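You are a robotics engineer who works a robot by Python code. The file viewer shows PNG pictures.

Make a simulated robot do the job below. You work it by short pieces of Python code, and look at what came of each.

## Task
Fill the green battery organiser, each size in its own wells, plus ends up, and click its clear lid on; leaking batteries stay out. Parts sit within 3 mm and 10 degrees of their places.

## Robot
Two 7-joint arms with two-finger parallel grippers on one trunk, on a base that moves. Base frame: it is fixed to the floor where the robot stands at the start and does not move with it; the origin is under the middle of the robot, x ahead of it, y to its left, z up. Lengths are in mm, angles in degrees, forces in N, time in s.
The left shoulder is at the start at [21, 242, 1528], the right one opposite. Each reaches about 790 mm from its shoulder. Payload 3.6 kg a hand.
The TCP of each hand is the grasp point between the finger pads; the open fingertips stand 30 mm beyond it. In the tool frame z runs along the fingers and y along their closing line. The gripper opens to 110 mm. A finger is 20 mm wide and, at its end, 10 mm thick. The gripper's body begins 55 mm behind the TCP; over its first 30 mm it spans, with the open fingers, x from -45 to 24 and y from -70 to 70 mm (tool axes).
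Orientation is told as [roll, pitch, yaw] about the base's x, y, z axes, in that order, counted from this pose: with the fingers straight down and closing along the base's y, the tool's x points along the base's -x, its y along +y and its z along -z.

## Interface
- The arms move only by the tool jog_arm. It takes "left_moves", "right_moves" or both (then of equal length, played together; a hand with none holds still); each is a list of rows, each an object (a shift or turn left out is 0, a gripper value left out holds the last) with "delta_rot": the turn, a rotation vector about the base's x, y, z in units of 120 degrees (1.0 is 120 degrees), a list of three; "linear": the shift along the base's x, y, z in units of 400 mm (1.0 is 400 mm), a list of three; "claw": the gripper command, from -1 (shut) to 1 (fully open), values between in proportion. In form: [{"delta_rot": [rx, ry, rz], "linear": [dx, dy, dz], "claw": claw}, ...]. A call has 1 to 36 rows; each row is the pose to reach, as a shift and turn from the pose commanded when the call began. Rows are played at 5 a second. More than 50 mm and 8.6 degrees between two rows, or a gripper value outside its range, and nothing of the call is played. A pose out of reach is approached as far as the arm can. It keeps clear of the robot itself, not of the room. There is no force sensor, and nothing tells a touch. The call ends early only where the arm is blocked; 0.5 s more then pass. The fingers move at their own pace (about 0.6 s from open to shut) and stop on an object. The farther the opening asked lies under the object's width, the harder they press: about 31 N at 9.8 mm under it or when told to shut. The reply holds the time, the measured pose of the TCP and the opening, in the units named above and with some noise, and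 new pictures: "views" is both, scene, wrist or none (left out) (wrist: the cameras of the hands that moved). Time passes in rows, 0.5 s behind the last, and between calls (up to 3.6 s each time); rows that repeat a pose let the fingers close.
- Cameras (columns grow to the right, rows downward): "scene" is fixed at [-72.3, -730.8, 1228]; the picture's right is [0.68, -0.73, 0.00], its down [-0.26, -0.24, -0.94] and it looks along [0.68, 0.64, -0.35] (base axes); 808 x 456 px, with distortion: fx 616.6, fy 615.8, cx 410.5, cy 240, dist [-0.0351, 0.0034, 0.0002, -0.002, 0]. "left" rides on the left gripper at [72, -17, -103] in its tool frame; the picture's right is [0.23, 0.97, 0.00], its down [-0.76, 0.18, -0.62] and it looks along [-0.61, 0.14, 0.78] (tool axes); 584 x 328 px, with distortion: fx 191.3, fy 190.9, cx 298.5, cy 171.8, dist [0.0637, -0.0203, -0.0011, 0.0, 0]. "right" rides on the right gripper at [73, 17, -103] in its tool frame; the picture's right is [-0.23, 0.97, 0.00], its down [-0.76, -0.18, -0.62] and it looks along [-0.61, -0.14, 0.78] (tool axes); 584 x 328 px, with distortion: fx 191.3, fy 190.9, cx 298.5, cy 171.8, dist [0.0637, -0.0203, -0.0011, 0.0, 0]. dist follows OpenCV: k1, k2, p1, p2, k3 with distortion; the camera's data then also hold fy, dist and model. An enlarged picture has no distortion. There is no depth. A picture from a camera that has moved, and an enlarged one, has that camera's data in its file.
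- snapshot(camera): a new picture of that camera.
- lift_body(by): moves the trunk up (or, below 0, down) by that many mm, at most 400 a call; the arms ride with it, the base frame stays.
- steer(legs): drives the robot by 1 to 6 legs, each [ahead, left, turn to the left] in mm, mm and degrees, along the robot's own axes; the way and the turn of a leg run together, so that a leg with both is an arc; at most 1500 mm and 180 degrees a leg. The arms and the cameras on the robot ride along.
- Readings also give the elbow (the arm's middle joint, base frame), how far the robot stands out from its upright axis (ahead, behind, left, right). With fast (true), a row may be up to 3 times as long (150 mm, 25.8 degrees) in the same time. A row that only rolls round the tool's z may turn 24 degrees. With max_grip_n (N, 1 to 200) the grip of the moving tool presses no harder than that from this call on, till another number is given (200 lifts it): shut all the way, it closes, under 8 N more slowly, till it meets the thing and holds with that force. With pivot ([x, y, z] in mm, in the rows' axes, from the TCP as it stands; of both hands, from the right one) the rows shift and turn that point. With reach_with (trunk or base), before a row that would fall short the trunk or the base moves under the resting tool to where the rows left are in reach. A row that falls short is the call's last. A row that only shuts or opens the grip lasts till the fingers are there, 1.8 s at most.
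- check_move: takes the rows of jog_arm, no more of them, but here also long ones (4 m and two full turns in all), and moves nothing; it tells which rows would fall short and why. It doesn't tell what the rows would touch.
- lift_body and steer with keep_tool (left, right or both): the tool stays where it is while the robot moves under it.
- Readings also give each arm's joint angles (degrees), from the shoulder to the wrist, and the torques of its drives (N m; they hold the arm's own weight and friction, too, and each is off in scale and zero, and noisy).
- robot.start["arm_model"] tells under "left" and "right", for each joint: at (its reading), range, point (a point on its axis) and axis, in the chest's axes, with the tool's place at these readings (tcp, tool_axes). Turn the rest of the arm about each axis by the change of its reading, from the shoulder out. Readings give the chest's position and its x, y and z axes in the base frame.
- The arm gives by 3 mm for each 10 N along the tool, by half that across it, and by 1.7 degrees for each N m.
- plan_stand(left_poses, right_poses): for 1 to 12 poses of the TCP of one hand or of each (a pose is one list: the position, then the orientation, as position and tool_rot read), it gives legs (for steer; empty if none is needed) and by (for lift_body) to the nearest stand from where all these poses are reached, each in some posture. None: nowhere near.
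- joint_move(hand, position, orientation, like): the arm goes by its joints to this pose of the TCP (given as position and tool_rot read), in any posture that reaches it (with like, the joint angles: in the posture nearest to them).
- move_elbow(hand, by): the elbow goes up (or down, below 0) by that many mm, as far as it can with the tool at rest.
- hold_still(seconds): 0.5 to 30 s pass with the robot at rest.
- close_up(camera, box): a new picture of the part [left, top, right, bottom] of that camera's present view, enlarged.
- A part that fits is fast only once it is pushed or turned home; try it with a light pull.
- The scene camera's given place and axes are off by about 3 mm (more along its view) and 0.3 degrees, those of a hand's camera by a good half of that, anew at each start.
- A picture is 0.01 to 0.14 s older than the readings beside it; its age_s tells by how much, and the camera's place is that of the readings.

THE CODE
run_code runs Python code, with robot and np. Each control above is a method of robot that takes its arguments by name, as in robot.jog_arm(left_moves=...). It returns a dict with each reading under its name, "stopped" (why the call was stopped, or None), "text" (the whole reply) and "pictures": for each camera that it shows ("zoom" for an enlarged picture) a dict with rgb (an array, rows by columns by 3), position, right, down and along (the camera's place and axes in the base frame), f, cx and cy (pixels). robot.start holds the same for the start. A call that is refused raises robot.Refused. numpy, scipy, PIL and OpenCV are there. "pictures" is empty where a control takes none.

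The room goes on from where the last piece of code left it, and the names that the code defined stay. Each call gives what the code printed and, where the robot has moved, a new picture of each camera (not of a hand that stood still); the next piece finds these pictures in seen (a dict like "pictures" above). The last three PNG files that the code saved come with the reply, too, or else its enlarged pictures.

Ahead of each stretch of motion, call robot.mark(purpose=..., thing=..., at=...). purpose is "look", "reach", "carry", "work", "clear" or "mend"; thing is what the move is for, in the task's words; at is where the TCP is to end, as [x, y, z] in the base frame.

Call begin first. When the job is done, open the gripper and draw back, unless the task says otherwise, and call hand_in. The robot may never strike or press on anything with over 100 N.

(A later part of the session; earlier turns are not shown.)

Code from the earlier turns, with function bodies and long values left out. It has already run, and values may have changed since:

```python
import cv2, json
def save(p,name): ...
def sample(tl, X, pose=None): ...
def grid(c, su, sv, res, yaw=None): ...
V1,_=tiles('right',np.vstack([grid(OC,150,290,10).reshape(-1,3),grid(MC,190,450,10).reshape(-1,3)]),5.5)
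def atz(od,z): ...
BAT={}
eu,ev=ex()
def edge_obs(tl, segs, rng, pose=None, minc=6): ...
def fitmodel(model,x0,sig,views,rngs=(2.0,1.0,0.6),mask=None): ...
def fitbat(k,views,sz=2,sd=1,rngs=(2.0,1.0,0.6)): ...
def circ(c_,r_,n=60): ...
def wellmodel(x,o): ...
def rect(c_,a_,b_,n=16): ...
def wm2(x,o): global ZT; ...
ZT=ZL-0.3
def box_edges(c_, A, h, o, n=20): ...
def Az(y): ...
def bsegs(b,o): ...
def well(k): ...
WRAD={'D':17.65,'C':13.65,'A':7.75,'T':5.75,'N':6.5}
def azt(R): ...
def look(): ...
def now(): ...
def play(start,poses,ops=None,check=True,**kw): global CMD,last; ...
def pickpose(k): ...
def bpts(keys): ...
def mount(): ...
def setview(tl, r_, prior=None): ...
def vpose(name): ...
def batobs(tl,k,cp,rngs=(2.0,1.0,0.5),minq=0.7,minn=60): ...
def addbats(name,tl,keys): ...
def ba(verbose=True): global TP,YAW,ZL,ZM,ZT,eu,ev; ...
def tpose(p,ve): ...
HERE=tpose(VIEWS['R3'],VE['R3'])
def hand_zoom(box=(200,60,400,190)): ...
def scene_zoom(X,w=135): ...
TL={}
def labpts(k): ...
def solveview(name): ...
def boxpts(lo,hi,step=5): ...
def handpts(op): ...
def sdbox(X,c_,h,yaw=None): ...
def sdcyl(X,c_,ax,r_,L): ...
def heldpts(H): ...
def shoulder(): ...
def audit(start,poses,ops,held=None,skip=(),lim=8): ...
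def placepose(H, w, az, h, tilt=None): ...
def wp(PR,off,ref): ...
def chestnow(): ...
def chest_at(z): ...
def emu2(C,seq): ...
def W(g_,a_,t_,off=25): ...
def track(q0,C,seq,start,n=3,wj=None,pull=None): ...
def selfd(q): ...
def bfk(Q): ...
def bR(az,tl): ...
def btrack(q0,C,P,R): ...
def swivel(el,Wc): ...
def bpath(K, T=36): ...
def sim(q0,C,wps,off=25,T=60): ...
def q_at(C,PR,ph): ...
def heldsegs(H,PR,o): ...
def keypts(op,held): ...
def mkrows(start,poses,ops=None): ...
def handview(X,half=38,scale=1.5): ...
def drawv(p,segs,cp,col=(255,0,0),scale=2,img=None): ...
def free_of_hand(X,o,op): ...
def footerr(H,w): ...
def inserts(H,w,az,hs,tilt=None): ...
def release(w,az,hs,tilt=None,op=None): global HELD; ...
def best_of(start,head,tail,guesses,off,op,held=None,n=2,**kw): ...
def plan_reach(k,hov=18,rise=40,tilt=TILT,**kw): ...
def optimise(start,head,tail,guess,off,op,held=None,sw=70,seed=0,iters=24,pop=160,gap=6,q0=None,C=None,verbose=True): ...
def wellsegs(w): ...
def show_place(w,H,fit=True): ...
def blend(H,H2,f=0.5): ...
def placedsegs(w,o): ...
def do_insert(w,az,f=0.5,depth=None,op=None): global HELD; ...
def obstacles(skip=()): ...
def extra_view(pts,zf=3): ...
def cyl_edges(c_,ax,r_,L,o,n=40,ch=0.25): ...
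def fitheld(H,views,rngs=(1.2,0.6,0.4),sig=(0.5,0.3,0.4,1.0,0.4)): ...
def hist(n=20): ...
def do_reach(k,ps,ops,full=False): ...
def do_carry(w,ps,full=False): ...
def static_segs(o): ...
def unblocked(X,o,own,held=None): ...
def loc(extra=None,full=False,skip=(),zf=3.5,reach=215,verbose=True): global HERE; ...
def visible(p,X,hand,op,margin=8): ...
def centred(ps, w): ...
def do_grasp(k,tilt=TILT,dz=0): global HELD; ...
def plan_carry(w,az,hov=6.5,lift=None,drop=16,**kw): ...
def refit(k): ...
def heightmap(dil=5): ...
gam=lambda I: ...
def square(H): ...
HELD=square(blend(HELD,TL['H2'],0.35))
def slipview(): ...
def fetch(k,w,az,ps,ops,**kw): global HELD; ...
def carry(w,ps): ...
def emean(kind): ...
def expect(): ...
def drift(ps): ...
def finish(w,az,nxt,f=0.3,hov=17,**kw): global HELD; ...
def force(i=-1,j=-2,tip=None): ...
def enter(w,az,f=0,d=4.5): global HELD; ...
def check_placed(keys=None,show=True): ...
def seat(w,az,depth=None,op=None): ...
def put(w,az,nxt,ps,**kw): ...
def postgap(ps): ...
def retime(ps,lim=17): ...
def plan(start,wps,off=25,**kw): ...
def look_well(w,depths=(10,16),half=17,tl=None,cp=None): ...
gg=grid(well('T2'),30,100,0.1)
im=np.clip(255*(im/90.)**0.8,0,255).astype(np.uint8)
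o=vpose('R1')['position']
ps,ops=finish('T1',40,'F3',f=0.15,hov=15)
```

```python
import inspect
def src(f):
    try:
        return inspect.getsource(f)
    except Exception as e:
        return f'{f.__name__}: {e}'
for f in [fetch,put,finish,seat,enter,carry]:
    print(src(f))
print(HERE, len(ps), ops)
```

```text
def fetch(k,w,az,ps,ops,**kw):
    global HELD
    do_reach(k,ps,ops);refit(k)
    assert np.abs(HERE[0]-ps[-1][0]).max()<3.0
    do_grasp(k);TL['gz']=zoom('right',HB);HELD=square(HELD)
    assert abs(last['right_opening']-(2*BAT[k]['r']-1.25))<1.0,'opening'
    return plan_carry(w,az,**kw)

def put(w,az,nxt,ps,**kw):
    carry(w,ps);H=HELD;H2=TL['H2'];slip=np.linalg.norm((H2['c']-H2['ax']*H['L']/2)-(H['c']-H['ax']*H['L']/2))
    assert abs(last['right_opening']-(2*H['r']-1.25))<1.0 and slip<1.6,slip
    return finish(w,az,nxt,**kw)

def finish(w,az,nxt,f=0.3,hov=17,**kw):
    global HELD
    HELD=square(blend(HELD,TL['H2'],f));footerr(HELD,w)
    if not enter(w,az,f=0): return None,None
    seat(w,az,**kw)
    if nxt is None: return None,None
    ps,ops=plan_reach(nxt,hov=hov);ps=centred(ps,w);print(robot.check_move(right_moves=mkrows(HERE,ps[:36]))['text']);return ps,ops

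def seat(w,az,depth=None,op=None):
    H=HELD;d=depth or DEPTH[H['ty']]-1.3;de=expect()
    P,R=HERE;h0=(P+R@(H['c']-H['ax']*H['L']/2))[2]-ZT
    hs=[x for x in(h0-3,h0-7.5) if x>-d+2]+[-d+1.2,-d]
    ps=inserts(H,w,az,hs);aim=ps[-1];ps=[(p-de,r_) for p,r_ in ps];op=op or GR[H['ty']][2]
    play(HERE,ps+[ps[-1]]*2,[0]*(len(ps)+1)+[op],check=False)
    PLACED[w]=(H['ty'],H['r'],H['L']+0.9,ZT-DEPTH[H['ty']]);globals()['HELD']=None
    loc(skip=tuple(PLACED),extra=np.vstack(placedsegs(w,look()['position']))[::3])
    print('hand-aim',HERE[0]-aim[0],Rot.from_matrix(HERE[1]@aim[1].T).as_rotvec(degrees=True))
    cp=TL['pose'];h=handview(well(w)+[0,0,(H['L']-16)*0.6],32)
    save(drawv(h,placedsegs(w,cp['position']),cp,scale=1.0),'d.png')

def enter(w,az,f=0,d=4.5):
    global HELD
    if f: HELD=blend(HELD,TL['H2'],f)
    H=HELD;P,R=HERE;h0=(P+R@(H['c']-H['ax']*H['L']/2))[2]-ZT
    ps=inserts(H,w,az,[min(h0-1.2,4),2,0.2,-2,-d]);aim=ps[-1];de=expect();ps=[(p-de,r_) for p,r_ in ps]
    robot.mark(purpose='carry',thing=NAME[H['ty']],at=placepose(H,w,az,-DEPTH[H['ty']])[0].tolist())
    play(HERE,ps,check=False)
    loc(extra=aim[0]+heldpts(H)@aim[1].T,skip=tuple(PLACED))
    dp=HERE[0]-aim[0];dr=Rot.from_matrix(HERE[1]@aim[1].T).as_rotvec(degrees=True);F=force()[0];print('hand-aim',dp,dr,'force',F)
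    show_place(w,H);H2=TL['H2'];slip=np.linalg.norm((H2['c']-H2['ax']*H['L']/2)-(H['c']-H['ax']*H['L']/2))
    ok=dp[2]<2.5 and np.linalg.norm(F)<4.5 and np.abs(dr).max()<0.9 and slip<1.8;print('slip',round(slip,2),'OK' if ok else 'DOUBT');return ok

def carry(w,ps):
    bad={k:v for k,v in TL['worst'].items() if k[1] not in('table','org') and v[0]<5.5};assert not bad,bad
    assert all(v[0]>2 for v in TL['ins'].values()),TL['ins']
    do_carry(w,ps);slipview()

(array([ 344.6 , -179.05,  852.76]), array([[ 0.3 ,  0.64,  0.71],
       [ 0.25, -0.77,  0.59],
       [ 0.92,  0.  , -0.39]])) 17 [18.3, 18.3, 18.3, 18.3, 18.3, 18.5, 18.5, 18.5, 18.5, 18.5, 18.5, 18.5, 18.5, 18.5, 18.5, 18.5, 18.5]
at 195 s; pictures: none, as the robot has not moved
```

```python
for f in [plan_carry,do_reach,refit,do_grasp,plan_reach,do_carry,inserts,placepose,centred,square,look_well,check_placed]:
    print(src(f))
ps=fetch('F3','T2',40,ps,ops,drop=24)
```

```text
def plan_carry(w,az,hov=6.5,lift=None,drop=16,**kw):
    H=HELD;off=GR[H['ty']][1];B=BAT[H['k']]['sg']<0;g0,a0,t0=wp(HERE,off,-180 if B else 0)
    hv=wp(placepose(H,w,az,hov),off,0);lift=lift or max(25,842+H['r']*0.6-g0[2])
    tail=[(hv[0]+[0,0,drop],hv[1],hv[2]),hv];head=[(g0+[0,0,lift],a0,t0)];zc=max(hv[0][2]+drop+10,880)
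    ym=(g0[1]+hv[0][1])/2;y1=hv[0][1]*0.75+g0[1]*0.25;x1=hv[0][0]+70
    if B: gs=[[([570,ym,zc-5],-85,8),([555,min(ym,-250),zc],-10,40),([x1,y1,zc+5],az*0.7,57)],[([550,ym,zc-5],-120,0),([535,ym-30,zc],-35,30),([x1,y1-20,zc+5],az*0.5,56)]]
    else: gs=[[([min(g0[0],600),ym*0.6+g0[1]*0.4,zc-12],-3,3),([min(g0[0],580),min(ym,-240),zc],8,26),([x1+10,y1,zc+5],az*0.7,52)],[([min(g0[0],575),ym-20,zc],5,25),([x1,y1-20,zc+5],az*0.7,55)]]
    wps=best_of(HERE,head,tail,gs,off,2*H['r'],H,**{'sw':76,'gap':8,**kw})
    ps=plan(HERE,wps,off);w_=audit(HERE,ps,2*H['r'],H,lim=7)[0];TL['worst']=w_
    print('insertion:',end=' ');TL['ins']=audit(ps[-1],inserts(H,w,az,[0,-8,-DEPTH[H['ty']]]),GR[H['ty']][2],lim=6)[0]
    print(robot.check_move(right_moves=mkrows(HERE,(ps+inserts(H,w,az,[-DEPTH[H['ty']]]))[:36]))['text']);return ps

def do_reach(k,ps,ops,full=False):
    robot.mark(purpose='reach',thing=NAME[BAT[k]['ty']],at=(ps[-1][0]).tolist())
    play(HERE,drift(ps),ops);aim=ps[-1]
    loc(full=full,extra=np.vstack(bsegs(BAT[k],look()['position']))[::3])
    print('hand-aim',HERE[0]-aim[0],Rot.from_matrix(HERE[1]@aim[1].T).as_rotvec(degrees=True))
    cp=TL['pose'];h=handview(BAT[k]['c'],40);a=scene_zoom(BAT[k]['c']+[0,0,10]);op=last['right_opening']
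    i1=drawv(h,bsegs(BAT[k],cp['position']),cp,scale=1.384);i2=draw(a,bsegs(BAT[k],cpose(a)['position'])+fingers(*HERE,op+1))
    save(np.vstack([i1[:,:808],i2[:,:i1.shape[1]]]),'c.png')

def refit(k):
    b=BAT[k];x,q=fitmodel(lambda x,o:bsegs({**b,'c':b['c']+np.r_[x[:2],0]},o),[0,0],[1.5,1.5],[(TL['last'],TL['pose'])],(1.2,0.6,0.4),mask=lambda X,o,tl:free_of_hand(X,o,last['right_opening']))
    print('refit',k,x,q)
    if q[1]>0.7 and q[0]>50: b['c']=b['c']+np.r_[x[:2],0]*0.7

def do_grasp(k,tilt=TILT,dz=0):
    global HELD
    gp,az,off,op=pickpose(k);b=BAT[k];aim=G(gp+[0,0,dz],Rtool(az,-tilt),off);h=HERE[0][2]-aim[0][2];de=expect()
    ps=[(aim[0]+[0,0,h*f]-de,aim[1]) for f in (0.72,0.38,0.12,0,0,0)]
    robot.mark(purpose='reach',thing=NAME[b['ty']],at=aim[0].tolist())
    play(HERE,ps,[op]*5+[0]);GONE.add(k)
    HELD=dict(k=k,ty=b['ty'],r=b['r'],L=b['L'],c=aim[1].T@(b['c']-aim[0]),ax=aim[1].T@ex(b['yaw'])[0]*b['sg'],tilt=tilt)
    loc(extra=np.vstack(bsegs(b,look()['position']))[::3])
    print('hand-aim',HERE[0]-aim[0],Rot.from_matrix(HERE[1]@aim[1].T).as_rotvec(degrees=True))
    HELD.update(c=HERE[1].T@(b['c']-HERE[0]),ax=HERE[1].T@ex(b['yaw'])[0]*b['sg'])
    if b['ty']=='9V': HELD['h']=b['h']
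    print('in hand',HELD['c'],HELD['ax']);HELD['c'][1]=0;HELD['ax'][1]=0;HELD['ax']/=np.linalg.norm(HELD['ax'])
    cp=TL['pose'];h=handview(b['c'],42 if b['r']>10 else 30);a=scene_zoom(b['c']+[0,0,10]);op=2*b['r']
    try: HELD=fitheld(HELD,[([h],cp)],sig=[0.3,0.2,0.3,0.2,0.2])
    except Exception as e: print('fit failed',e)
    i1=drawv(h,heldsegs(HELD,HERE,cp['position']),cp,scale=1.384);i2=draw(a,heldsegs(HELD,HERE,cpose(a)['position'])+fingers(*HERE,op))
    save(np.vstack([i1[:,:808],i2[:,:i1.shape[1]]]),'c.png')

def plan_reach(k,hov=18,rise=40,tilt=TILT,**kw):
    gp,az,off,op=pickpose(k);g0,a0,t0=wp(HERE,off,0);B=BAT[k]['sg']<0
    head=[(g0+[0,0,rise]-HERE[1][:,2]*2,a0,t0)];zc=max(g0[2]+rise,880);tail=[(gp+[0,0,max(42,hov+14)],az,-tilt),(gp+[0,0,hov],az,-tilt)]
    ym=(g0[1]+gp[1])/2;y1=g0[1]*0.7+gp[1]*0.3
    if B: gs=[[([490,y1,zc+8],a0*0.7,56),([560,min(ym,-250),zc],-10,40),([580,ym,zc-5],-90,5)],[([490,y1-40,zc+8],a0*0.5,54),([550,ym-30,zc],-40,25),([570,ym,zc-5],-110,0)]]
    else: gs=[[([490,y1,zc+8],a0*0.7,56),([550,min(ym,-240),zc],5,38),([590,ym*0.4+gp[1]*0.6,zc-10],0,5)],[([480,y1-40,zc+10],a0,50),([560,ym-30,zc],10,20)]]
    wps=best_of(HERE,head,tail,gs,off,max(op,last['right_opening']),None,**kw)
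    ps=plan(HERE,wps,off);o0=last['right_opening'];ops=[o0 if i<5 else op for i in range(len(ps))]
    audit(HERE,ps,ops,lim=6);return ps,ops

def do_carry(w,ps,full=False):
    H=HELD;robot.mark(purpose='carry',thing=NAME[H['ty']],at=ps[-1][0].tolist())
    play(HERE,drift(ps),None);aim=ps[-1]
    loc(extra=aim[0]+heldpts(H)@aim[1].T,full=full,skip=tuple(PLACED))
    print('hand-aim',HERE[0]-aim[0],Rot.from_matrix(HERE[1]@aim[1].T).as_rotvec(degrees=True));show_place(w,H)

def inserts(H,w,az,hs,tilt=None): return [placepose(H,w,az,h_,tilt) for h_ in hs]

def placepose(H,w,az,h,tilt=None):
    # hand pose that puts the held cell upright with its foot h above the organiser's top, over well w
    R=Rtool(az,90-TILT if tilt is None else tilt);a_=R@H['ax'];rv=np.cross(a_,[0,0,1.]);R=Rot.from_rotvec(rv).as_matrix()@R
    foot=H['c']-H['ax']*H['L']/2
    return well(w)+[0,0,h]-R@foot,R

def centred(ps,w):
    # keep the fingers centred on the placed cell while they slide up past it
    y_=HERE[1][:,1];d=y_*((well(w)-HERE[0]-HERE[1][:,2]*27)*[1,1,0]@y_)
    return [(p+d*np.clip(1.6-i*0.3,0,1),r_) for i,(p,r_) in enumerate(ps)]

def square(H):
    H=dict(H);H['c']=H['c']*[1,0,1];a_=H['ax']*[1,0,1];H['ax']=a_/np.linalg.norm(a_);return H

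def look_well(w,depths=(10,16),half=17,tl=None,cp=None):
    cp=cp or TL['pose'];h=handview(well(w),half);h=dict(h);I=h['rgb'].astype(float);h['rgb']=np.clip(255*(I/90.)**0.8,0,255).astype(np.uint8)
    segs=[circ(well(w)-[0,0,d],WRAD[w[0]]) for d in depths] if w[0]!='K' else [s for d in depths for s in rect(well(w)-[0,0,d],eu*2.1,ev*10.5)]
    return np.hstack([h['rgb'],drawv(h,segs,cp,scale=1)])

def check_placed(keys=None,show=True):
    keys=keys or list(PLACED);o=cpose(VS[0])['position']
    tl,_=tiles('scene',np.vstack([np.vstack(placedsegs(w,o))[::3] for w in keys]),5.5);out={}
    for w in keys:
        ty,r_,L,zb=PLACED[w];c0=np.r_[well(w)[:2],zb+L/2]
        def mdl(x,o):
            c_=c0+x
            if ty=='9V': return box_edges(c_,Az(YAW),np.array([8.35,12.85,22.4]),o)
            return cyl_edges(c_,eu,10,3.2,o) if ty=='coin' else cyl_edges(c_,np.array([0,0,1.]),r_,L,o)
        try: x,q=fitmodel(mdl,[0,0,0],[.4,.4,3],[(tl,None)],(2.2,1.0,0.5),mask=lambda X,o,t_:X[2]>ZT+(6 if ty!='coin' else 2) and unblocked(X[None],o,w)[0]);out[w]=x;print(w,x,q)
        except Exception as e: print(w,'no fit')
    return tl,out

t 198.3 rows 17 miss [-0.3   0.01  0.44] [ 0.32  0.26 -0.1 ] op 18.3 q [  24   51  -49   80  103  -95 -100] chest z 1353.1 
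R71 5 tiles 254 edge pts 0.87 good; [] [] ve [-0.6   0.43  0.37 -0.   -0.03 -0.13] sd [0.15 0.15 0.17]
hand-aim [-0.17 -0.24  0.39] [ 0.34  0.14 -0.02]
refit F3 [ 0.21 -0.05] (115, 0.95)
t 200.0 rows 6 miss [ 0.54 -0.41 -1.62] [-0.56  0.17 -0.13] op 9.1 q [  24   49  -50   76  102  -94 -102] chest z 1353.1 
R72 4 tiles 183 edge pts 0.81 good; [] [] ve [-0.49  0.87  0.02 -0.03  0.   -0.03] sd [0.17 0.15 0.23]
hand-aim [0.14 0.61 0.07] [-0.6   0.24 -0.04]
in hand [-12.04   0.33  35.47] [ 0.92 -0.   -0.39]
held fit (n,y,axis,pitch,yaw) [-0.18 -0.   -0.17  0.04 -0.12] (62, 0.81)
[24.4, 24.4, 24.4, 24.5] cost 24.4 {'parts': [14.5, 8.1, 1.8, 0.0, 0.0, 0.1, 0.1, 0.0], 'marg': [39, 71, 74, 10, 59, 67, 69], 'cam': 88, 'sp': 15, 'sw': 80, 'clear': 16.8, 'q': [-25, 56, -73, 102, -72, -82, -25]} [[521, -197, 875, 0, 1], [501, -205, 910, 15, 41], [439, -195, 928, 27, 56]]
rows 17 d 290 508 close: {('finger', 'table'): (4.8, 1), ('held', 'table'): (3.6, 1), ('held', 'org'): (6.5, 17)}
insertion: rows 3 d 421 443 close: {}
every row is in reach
at 200 s; pictures: scene, right, c.png
```

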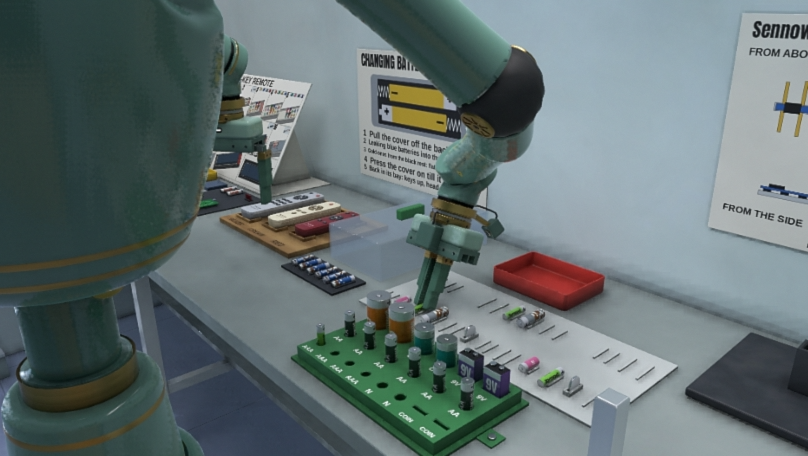

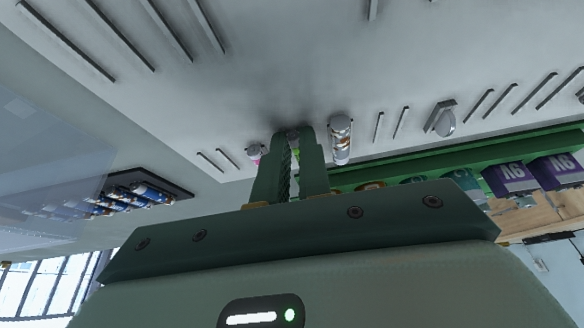

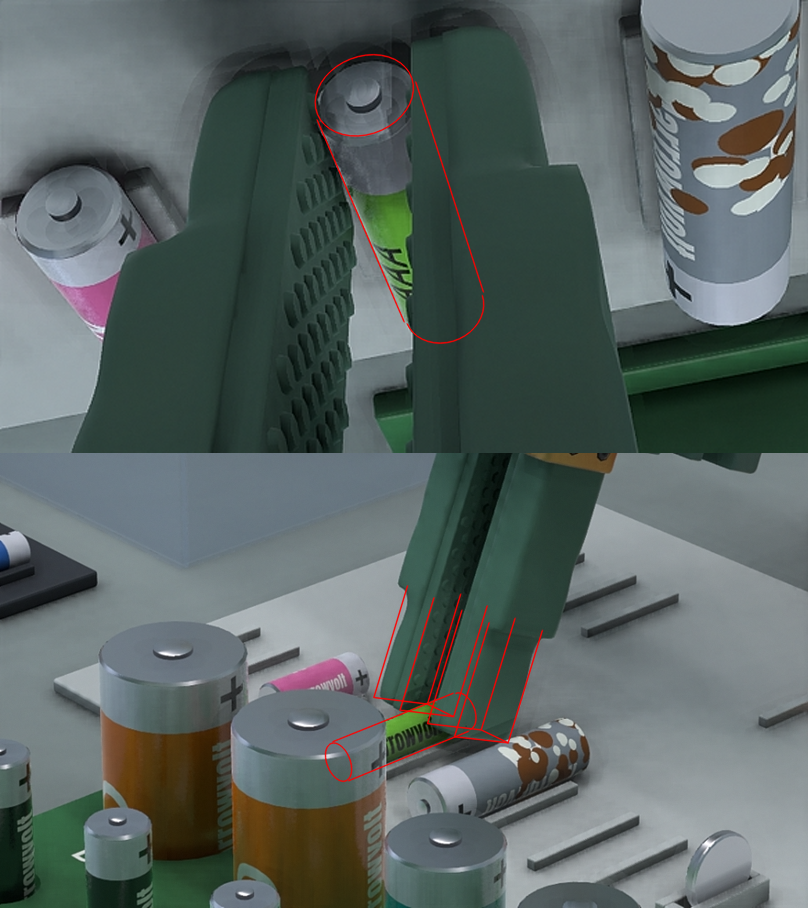

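```python
ps,ops=put('T2',40,'B5',ps,f=0.15,hov=15)
```

```text
t 203.8 rows 17 miss [-0.18 -0.18 -2.19] [ 0.26 -0.24  0.05] op 9.0 q [-25  56 -72 102 -73 -82 -24] chest z 1353.2 
R73 4 tiles 65 edge pts 0.82 good; ['D1', 'D2'] [0.01 0.09] ve [ 0.13  0.13 -0.91  0.05 -0.01 -0.03] sd [0.2 0.2 0.3]
hand-aim [-0.8  -0.08 -0.39] [ 0.24 -0.24  0.09]
foot-well [-0.63  0.15  6.28] axis [-0.24 -0.24]
held fit (n,y,axis,pitch,yaw) [ 0.08 -0.    0.04 -0.08 -0.01] (55, 0.89)
foot-well [-0.6   0.17  6.32] axis [-0.19 -0.19]
foot-well [-0.63  0.16  6.28] axis [-0.23 -0.23]
t 205.1 rows 5 miss [ 2.56  0.57 -0.38] [-0.13  0.22  0.16] op 9.0 q [-24  55 -72 100 -73 -81 -24] chest z 1353.1 
R74 4 tiles 67 edge pts 0.78 good; ['D1', 'D2'] [0.04 0.09] ve [ 0.06  0.84 -0.29 -0.02 -0.03 -0.03] sd [0.2  0.19 0.3 ]
hand-aim [0.87 0.31 0.15] [-0.14  0.25  0.17] force [-0.47 -0.44  0.49]
foot-well [ 0.62  0.26 -4.49] axis [0.25 0.14]
held fit (n,y,axis,pitch,yaw) [ 0.06 -0.02  0.04 -0.12 -0.05] (58, 0.84)
foot-well [ 0.61  0.24 -4.45] axis [0.31 0.26]
slip 0.05 OK
t 206.6 rows 6 miss [ 0.52  0.03 -0.43] [ 0.23 -0.15  0.1 ] op 17.9 q [-24  53 -73  97 -74 -81 -22] chest z 1353.1 
R75 4 tiles 43 edge pts 0.88 good; ['D1', 'D2', 'AA3'] [0.01 0.03 0.02] ve [ 0.03  1.08  0.14 -0.03 -0.   -0.03] sd [0.19 0.17 0.22]
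hand-aim [-0.61 -0.27 -0.14] [ 0.14 -0.09  0.13]
[27.7, 27.7, 27.7, 27.8] cost 27.7 {'parts': [14.7, 10.1, 2.1, 0.0, 0.0, 0.9, 0.1, 0.0], 'marg': [39, 70, 74, 16, 49, 65, 43], 'cam': 88, 'sp': 18, 'sw': 64, 'clear': 18.0, 'q': [34, 51, -53, 48, 112, -96, -129]} [[455, -200, 898, 30, 51], [548, -228, 875, 14, 32], [606, -259, 849, -3, 5]]
rows 18 d 320 571 close: {('finger', 'T2'): (3.5, 1)}
every row is in reach
at 207 s; pictures: scene, right, b.png, a.png, d.png
```

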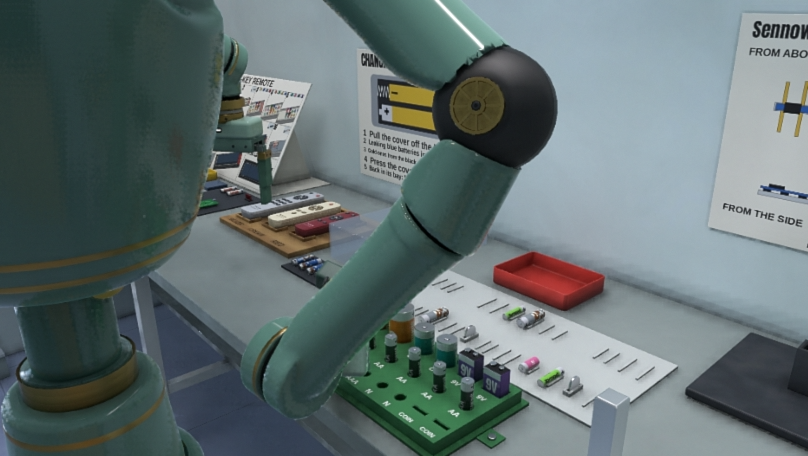

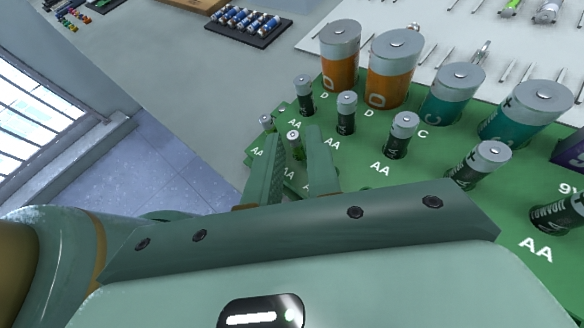

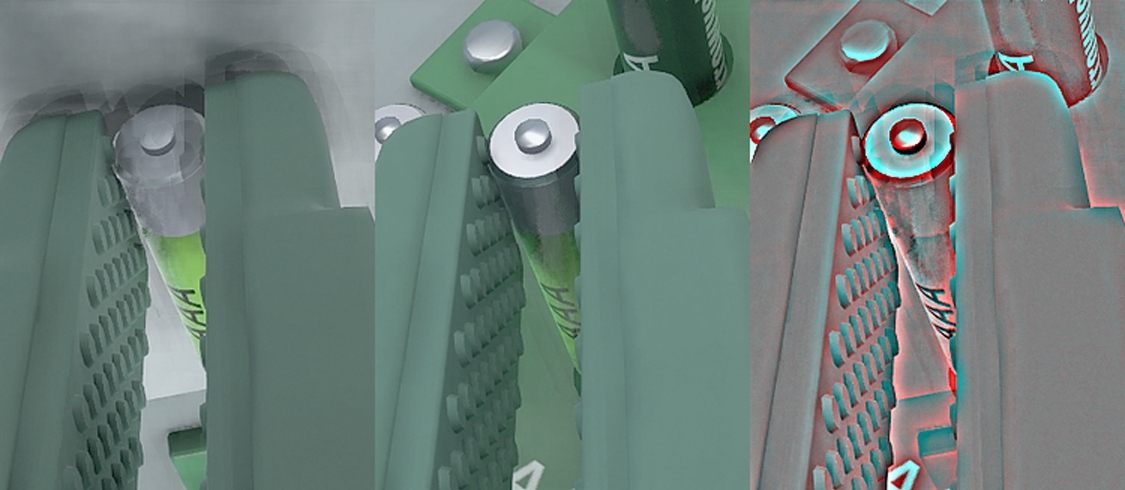

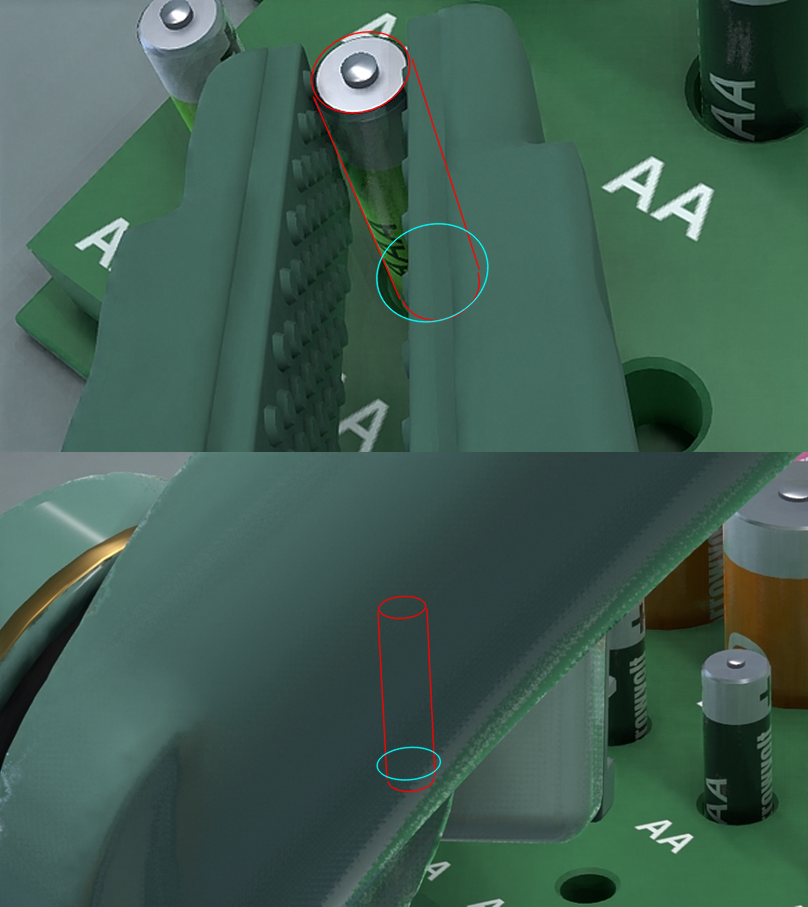

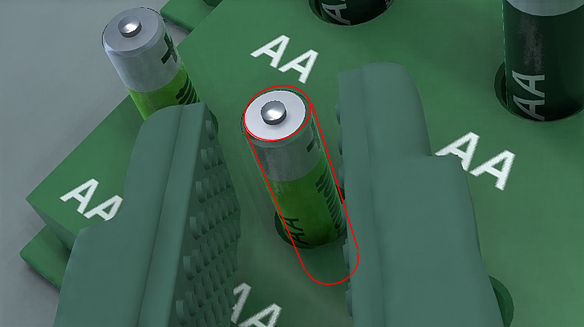

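```python
ps=fetch('B5','T3',40,ps,ops,drop=24)
```

```text
t 210.7 rows 18 miss [-2.01  1.9   1.05] [0.01 0.09 0.16] op 17.9 q [  34   52  -54   49  112  -96 -128] chest z 1352.4 
R76 7 tiles 419 edge pts 0.79 good; [] [] ve [-0.46 -0.06 -0.56  0.01  0.14 -0.05] sd [0.12 0.13 0.08]
hand-aim [-0.69  1.32  1.3 ] [0.03 0.05 0.31]
refit B5 [-0.87 -0.03] (101, 0.93)
t 212.4 rows 6 miss [ 1.47 -1.7  -1.41] [-0.02 -0.07 -0.24] op 9.3 q [  35   48  -53   42  111  -95 -132] chest z 1352.3 
R77 9 tiles 255 edge pts 0.73 good; [] [] ve [-0.7   0.66  0.4  -0.    0.05  0.02] sd [0.17 0.15 0.11]
hand-aim [ 0.96  0.01 -0.47] [-0.05 -0.02 -0.24]
in hand [-13.18   0.19  35.27] [ 0.92 -0.   -0.39]
held fit (n,y,axis,pitch,yaw) [-0.31 -0.04 -0.27  0.03 -0.12] (72, 0.82)
[27.8, 27.8, 28.0, 28.0] cost 27.8 {'parts': [14.8, 10.3, 2.0, 0.0, 0.0, 0.6, 0.2, 0.0], 'marg': [40, 66, 70, 11, 50, 66, 39], 'cam': 84, 'sp': 17, 'sw': 82, 'clear': 16.3, 'q': [-25, 59, -76, 100, -72, -87, -18]} [[616, -266, 855, -5, 9], [562, -238, 901, 9, 35], [435, -219, 929, 28, 54]]
rows 17 d 298 581 close: {('finger', 'table'): (4.5, 1), ('held', 'table'): (3.8, 1), ('held', 'org'): (6.5, 17)}
insertion: rows 3 d 430 451 close: {}
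every row is in reach
at 212 s; pictures: scene, right, c.png
```

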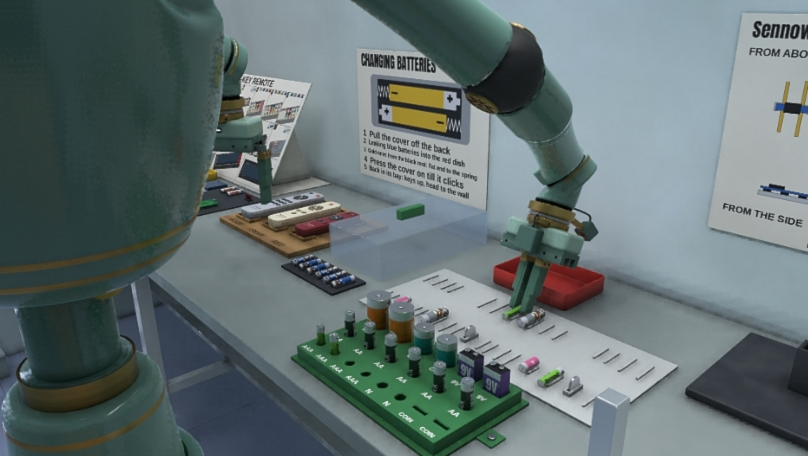

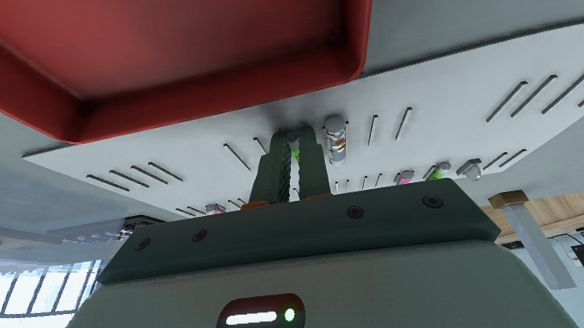

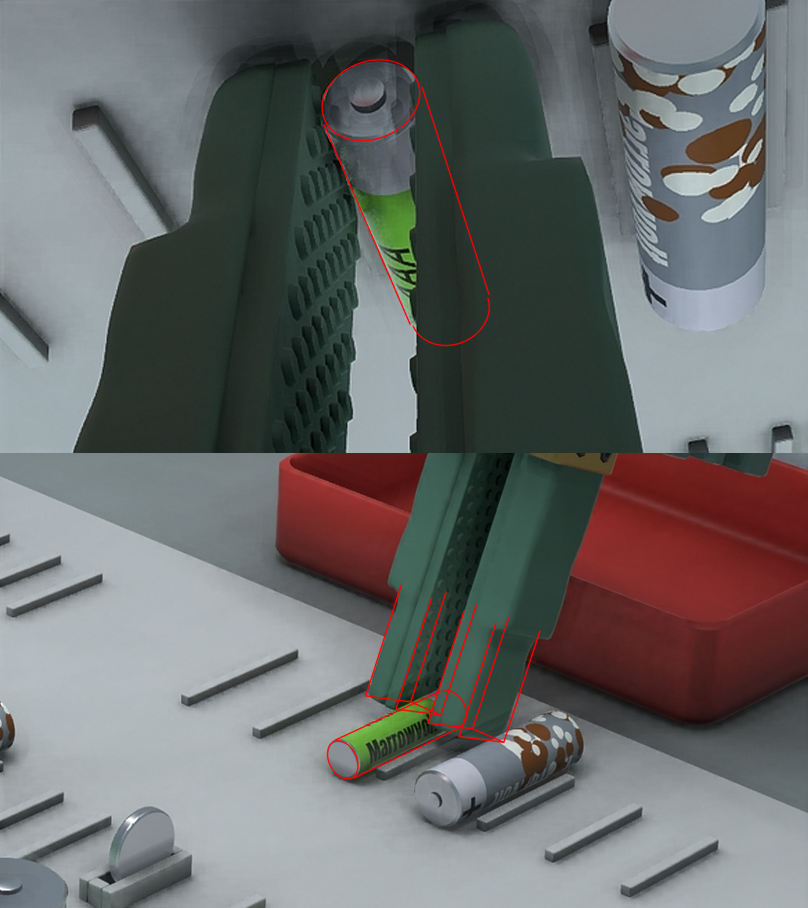

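```python
print(BAT['F10'],BAT['F2'],BAT['F9'])
ps,ops=put('T3',40,'F10',ps,f=0.15,hov=15)
```

```text
{'ty': 'AAA', 'c': array([ 517.17, -415.28,  808.59]), 'yaw': -5.709575363843612, 'sg': 1, 'r': 5.2, 'L': 42.3} {'ty': 'N', 'c': array([ 544.64, -136.99,  809.39]), 'yaw': -5.709575363843612, 'sg': 1, 'r': 6.0, 'L': 27.7} {'ty': 'N', 'c': array([ 521.97, -380.36,  809.39]), 'yaw': -5.709575363843612, 'sg': -1, 'r': 6.0, 'L': 27.7}
t 216.2 rows 17 miss [ 0.45 -0.2  -1.28] [ 0.03 -0.08 -0.19] op 9.2 q [-23  59 -78 101 -70 -88 -18] chest z 1352.4 
R78 4 tiles 135 edge pts 0.93 good; ['D1', 'D2', 'C1', 'AA3', 'T1'] [0.03 0.03 0.05 0.01 0.09] ve [ 0.13  0.04 -1.01  0.02 -0.05 -0.03] sd [0.14 0.17 0.13]
hand-aim [-0.25  0.89  1.01] [ 0.07 -0.04 -0.11]
foot-well [-0.18  0.91  7.55] axis [-0.04 -0.07]
held fit (n,y,axis,pitch,yaw) [-0.03 -0.04 -0.02 -0.13 -0.02] (61, 0.8)
foot-well [-0.28  0.86  7.53] axis [0.04 0.02]
foot-well [-0.19  0.9   7.55] axis [-0.03 -0.06]
t 217.5 rows 5 miss [-0.28 -1.29 -1.43] [ 0.03 -0.02 -0.19] op 9.2 q [-23  57 -78  97 -71 -88 -16] chest z 1352.3 
R79 5 tiles 119 edge pts 0.9 good; ['D1', 'D2', 'C1', 'AA3', 'T1'] [0.05 0.02 0.1  0.05 0.09] ve [ 0.73 -0.08  0.12 -0.04 -0.02 -0.07] sd [0.13 0.16 0.13]
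hand-aim [ 0.   -0.35 -0.61] [ 0.    0.01 -0.17] force [-0.61  0.1   0.45]
foot-well [ 0.04 -0.41 -5.11] axis [ 0.01 -0.  ]
held fit (n,y,axis,pitch,yaw) [-0.02 -0.03 -0.02 -0.07 -0.01] (61, 0.82)
foot-well [-0.02 -0.43 -5.13] axis [0.06 0.05]
slip 0.07 OK
t 219.0 rows 6 miss [ 0.5  -1.59 -0.21] [-0.1   0.11  0.37] op 18.1 q [-22  56 -78  95 -72 -87 -16] chest z 1352.3 
R80 5 tiles 84 edge pts 0.92 good; ['D2', 'C1', 'T1'] [0.02 0.07 0.04] ve [-0.05  0.41  0.41 -0.02 -0.05 -0.04] sd [0.16 0.16 0.14]
hand-aim [-0.15 -1.05 -0.02] [-0.07  0.11  0.39]
[27.7, 27.7, 27.7, 27.7] cost 27.7 {'parts': [14.4, 9.5, 1.8, 0.0, 0.0, 1.9, 0.2, 0.0], 'marg': [41, 54, 68, 11, 42, 75, 30], 'cam': 83, 'sp': 20, 'sw': 76, 'clear': 21.7, 'q': [5, 75, -51, 71, 119, -72, -142]} [[451, -242, 900, 29, 39], [482, -268, 899, 22, 23], [510, -352, 872, 5, -8]]
rows 18 d 295 521 close: {('finger', 'T3'): (3.3, 1)}
every row is in reach
at 219 s; pictures: scene, right, b.png, a.png, d.png
```

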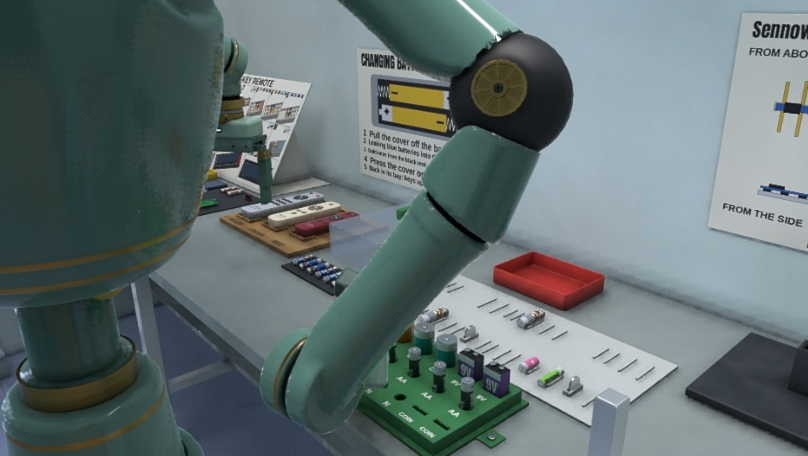

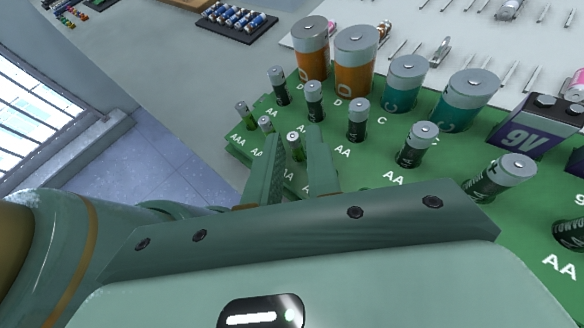

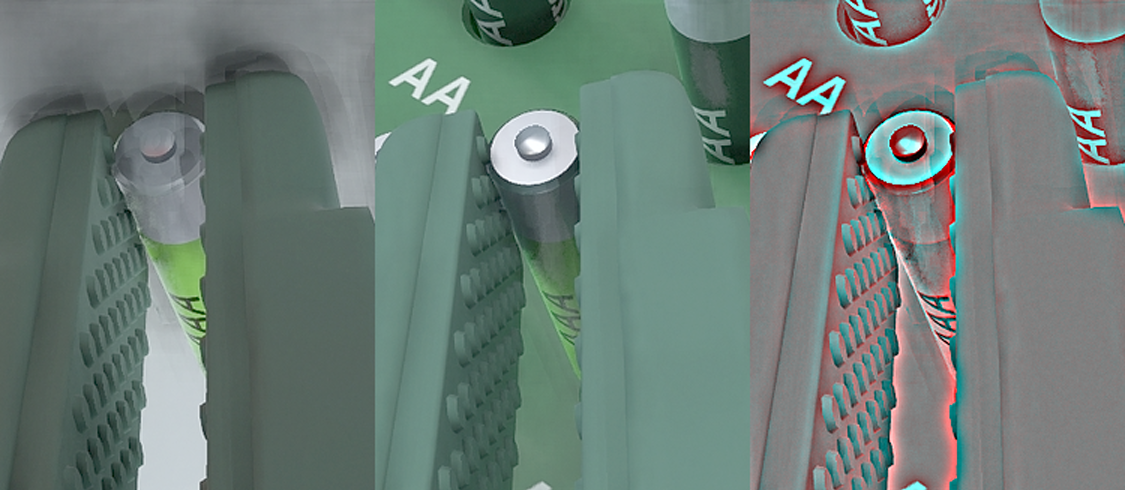

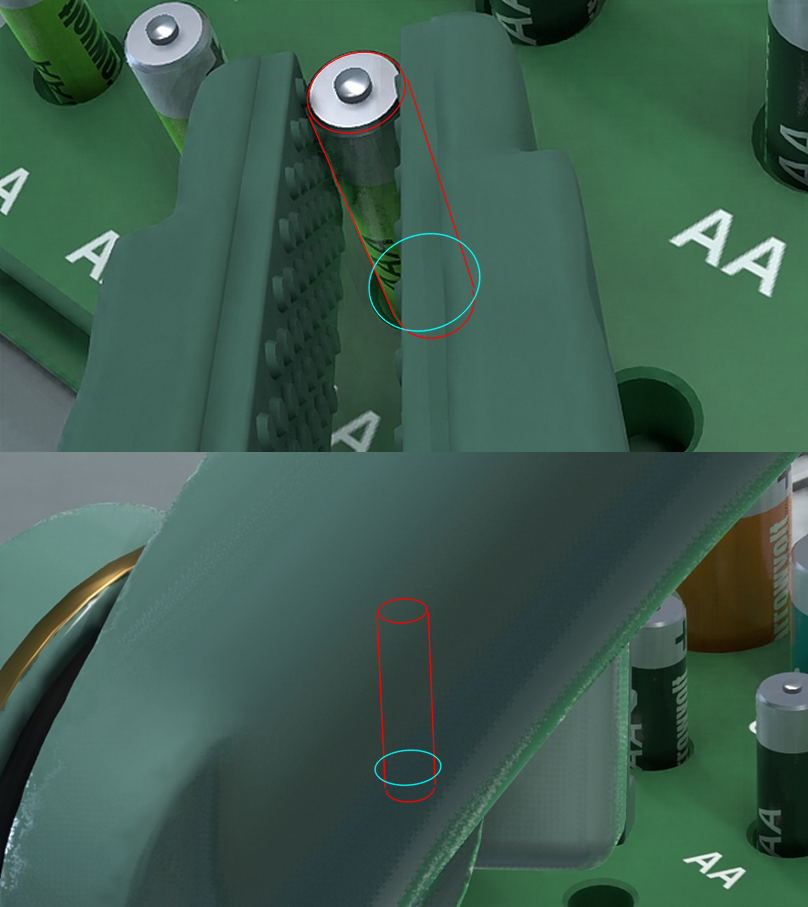

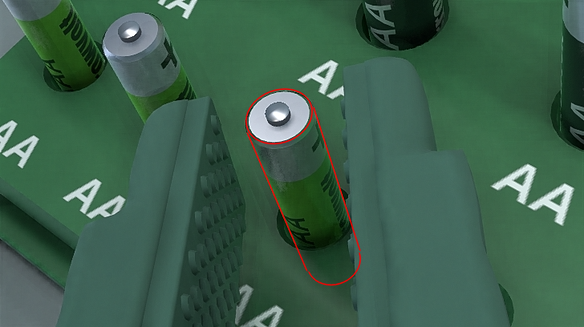

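```python
ps=fetch('F10','T4',40,ps,ops,drop=24)
print(BAT['F11'],BAT['F6'])
cp=TL['pose'];h=handview(np.array([517,-448,813.]),22)
COINV={'F11':[(h,cp)]}
save(h['rgb'],'e.png')
```

```text
t 223.0 rows 18 miss [ 1.05 -0.17  0.45] [0.04 0.01 0.06] op 18.1 q [   4   74  -50   71  119  -72 -142] chest z 1352.4 
R81 5 tiles 263 edge pts 0.85 good; [] [] ve [-0.62  0.38 -0.29 -0.08  0.01  0.03] sd [0.14 0.15 0.14]
hand-aim [ 0.35 -0.57  0.41] [0.02 0.09 0.07]
refit F10 [-0.55  0.06] (119, 0.92)
t 224.6 rows 6 miss [-0.92 -0.02 -0.58] [-0.44 -0.51  0.05] op 9.3 q [   4   72  -50   69  117  -72 -142] chest z 1352.3 
R82 5 tiles 202 edge pts 0.87 good; [] [] ve [-0.37  0.45 -0.37 -0.03  0.08  0.07] sd [0.16 0.16 0.15]
hand-aim [-0.21  0.4   0.08] [-0.55 -0.32  0.11]
in hand [-12.07   0.08  35.24] [ 0.92  0.   -0.38]
held fit (n,y,axis,pitch,yaw) [-0.07 -0.22  0.04 -0.01  0.03] (62, 0.84)
[27.5, 27.6, 27.8, 27.8] cost 27.5 {'parts': [14.7, 9.6, 1.9, 0.0, 0.0, 1.3, 0.2, 0.0], 'marg': [36, 57, 71, 12, 44, 72, 29], 'cam': 80, 'sp': 18, 'sw': 82, 'clear': 15.7, 'q': [-28, 60, -75, 96, -73, -90, -11]} [[508, -311, 873, 2, -6], [492, -264, 901, 19, 31], [398, -250, 913, 34, 58]]
rows 17 d 298 528 close: {('finger', 'table'): (4.8, 1), ('held', 'table'): (3.5, 1), ('held', 'org'): (6.5, 17)}
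insertion: rows 3 d 444 465 close: {}
every row is in reach
{'ty': 'coin', 'c': array([ 516.88, -447.93,  812.89]), 'yaw': np.float64(-6.01088038689072), 'r': np.float64(9.978957374221425), 'L': np.float64(3.096288971590138)} {'ty': 'coin', 'c': array([ 533.29, -277.53,  813.35]), 'yaw': np.float64(-5.170242263212896), 'r': np.float64(9.835709388602258), 'L': np.float64(2.9595476892157437)}
at 225 s; pictures: scene, right, c.png, e.png
```

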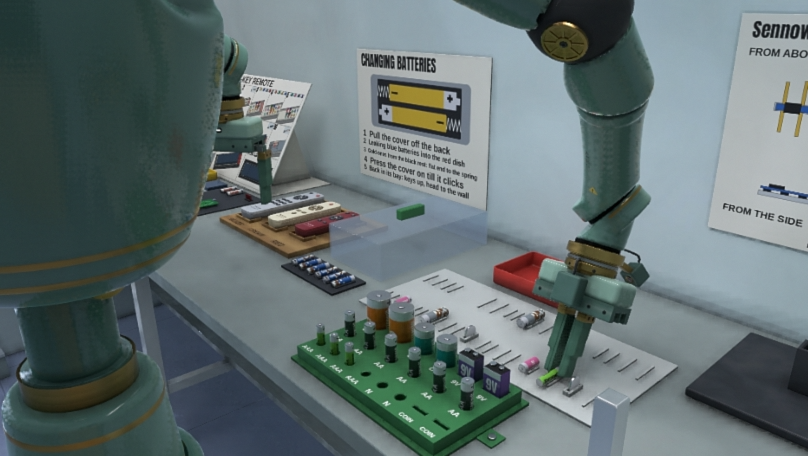

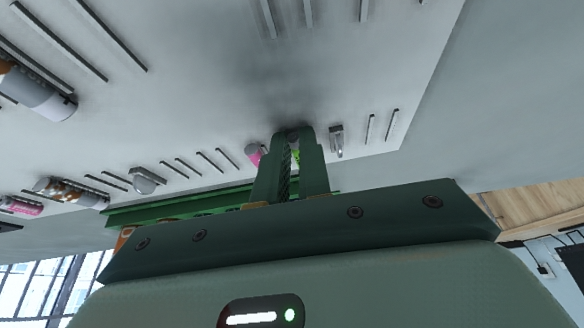

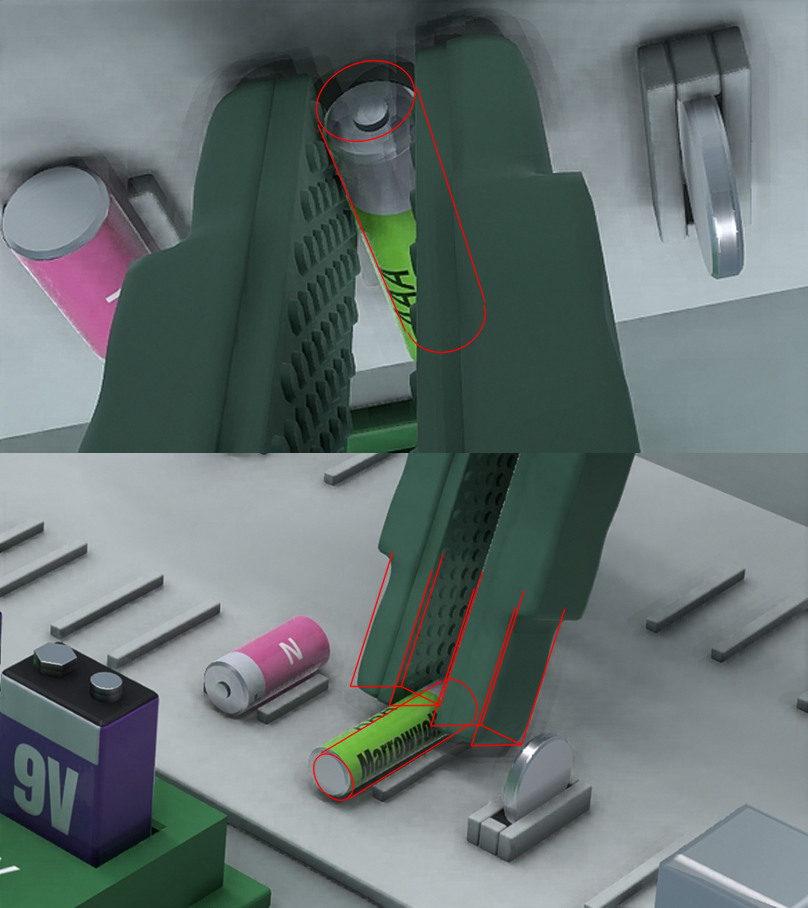

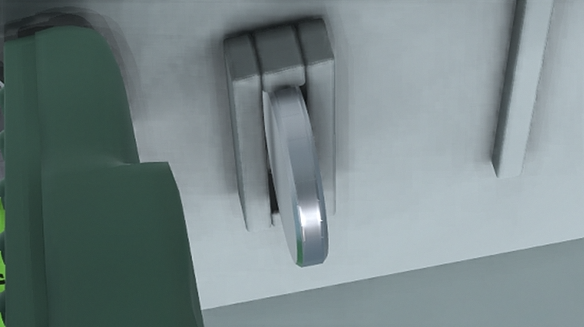

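```python
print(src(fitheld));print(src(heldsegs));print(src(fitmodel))
b=BAT['F10'];cp=TL['pose'];h=handview(b['c'],30);a=scene_zoom(b['c']+[0,0,4],w=135)
print(HELD)
save(np.vstack([np.hstack([h['rgb'],drawv(h,heldsegs(HELD,HERE,cp['position']),cp,scale=1)])[:,:1168],cv2.resize(a['rgb'],(1168,659))]),'c.png')
```

```text
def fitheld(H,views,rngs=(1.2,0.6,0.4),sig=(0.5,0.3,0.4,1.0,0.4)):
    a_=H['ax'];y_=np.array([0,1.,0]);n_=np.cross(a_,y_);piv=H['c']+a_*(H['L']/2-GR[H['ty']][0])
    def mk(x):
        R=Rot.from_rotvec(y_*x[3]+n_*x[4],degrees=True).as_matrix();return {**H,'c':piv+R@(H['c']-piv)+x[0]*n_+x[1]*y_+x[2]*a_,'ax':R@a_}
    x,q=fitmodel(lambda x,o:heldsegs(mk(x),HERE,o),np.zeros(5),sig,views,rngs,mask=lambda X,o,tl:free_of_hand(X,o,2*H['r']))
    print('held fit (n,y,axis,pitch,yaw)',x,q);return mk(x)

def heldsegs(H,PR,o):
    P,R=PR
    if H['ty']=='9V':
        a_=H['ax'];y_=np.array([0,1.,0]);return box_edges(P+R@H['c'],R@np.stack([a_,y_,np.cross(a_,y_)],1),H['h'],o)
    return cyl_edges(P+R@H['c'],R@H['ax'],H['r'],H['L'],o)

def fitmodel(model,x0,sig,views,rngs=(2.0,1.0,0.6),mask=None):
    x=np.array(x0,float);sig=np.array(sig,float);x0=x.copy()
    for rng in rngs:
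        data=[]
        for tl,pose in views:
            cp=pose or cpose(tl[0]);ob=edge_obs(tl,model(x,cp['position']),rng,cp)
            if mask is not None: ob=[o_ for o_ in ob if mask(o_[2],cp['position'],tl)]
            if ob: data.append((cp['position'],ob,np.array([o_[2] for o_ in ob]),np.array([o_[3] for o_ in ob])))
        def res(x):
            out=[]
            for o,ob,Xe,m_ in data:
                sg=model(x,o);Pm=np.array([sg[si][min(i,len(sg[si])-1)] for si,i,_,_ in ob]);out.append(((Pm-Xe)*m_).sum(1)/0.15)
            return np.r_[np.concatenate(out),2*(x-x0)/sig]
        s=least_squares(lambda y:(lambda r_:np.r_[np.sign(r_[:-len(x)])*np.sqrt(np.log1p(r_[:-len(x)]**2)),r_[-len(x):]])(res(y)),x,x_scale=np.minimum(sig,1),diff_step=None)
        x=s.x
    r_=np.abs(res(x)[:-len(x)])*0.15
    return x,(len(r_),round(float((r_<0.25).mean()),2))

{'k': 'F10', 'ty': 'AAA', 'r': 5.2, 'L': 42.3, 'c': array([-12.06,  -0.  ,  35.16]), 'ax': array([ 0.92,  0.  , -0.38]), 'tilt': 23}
at 225 s; pictures: c.png
```

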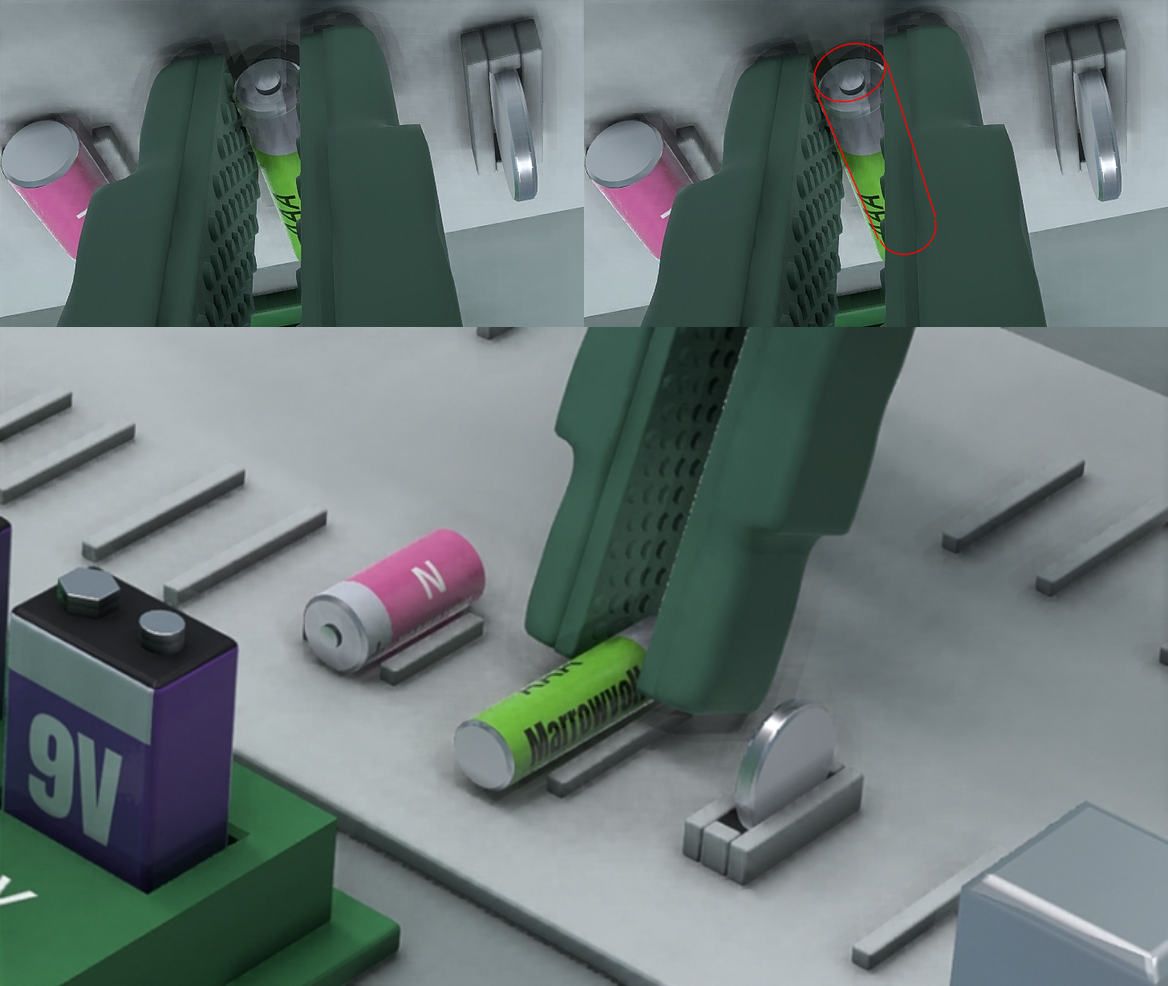

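```python
res_=[]
n_=np.cross(HELD['ax'],[0,1.,0]);print(n_,HERE[1]@n_)
for dn,da in [(0,0),(1,0),(-1,0),(-1,-1),(1,-1),(0,-1.5),(-2,0),(2,0)]:
    H0={**HELD,'c':HELD['c']+dn*n_+da*HELD['ax']}
    H1=fitheld(H0,[([h],cp),([a],None)],sig=[1.5,0.3,1.5,2.5,0.5],rngs=(1.2,0.6,0.4))
    res_.append(H1);print('   ',H1['c'],H1['ax'])
```

```text
[ 0.38 -0.    0.92] [-0.   -0.01 -1.  ]
held fit (n,y,axis,pitch,yaw) [ 0.22 -0.2  -0.25 -0.3   0.13] (149, 0.87)
    [-12.24  -0.23  35.39] [ 0.93  0.   -0.38]
held fit (n,y,axis,pitch,yaw) [-0.51 -0.35 -0.43 -0.32  0.01] (148, 0.84)
    [-12.3   -0.35  35.71] [ 0.93  0.   -0.38]
held fit (n,y,axis,pitch,yaw) [-0.32  0.02 -1.61 -0.89 -0.02] (165, 0.95)
    [-14.13   0.02  34.37] [ 0.93 -0.   -0.37]
held fit (n,y,axis,pitch,yaw) [-0.32  0.02 -0.63 -0.92 -0.04] (165, 0.95)
    [-14.15   0.03  34.37] [ 0.93 -0.   -0.37]
held fit (n,y,axis,pitch,yaw) [-0.5  -0.32  0.29 -0.39  0.11] (158, 0.91)
    [-12.56  -0.35  35.81] [ 0.93  0.   -0.38]
held fit (n,y,axis,pitch,yaw) [-1.33  0.01 -0.15 -0.69 -0.  ] (175, 0.95)
    [-14.16   0.01  34.42] [ 0.93 -0.   -0.37]
held fit (n,y,axis,pitch,yaw) [ 0.68  0.02 -1.6  -0.88 -0.01] (166, 0.95)
    [-14.13   0.02  34.36] [ 0.93 -0.   -0.37]
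held fit (n,y,axis,pitch,yaw) [-0.05 -0.09 -0.16 -0.31  0.02] (109, 0.9)
    [-11.49  -0.09  36.96] [ 0.93  0.   -0.38]
at 225 s; pictures: none, as the robot has not moved
```

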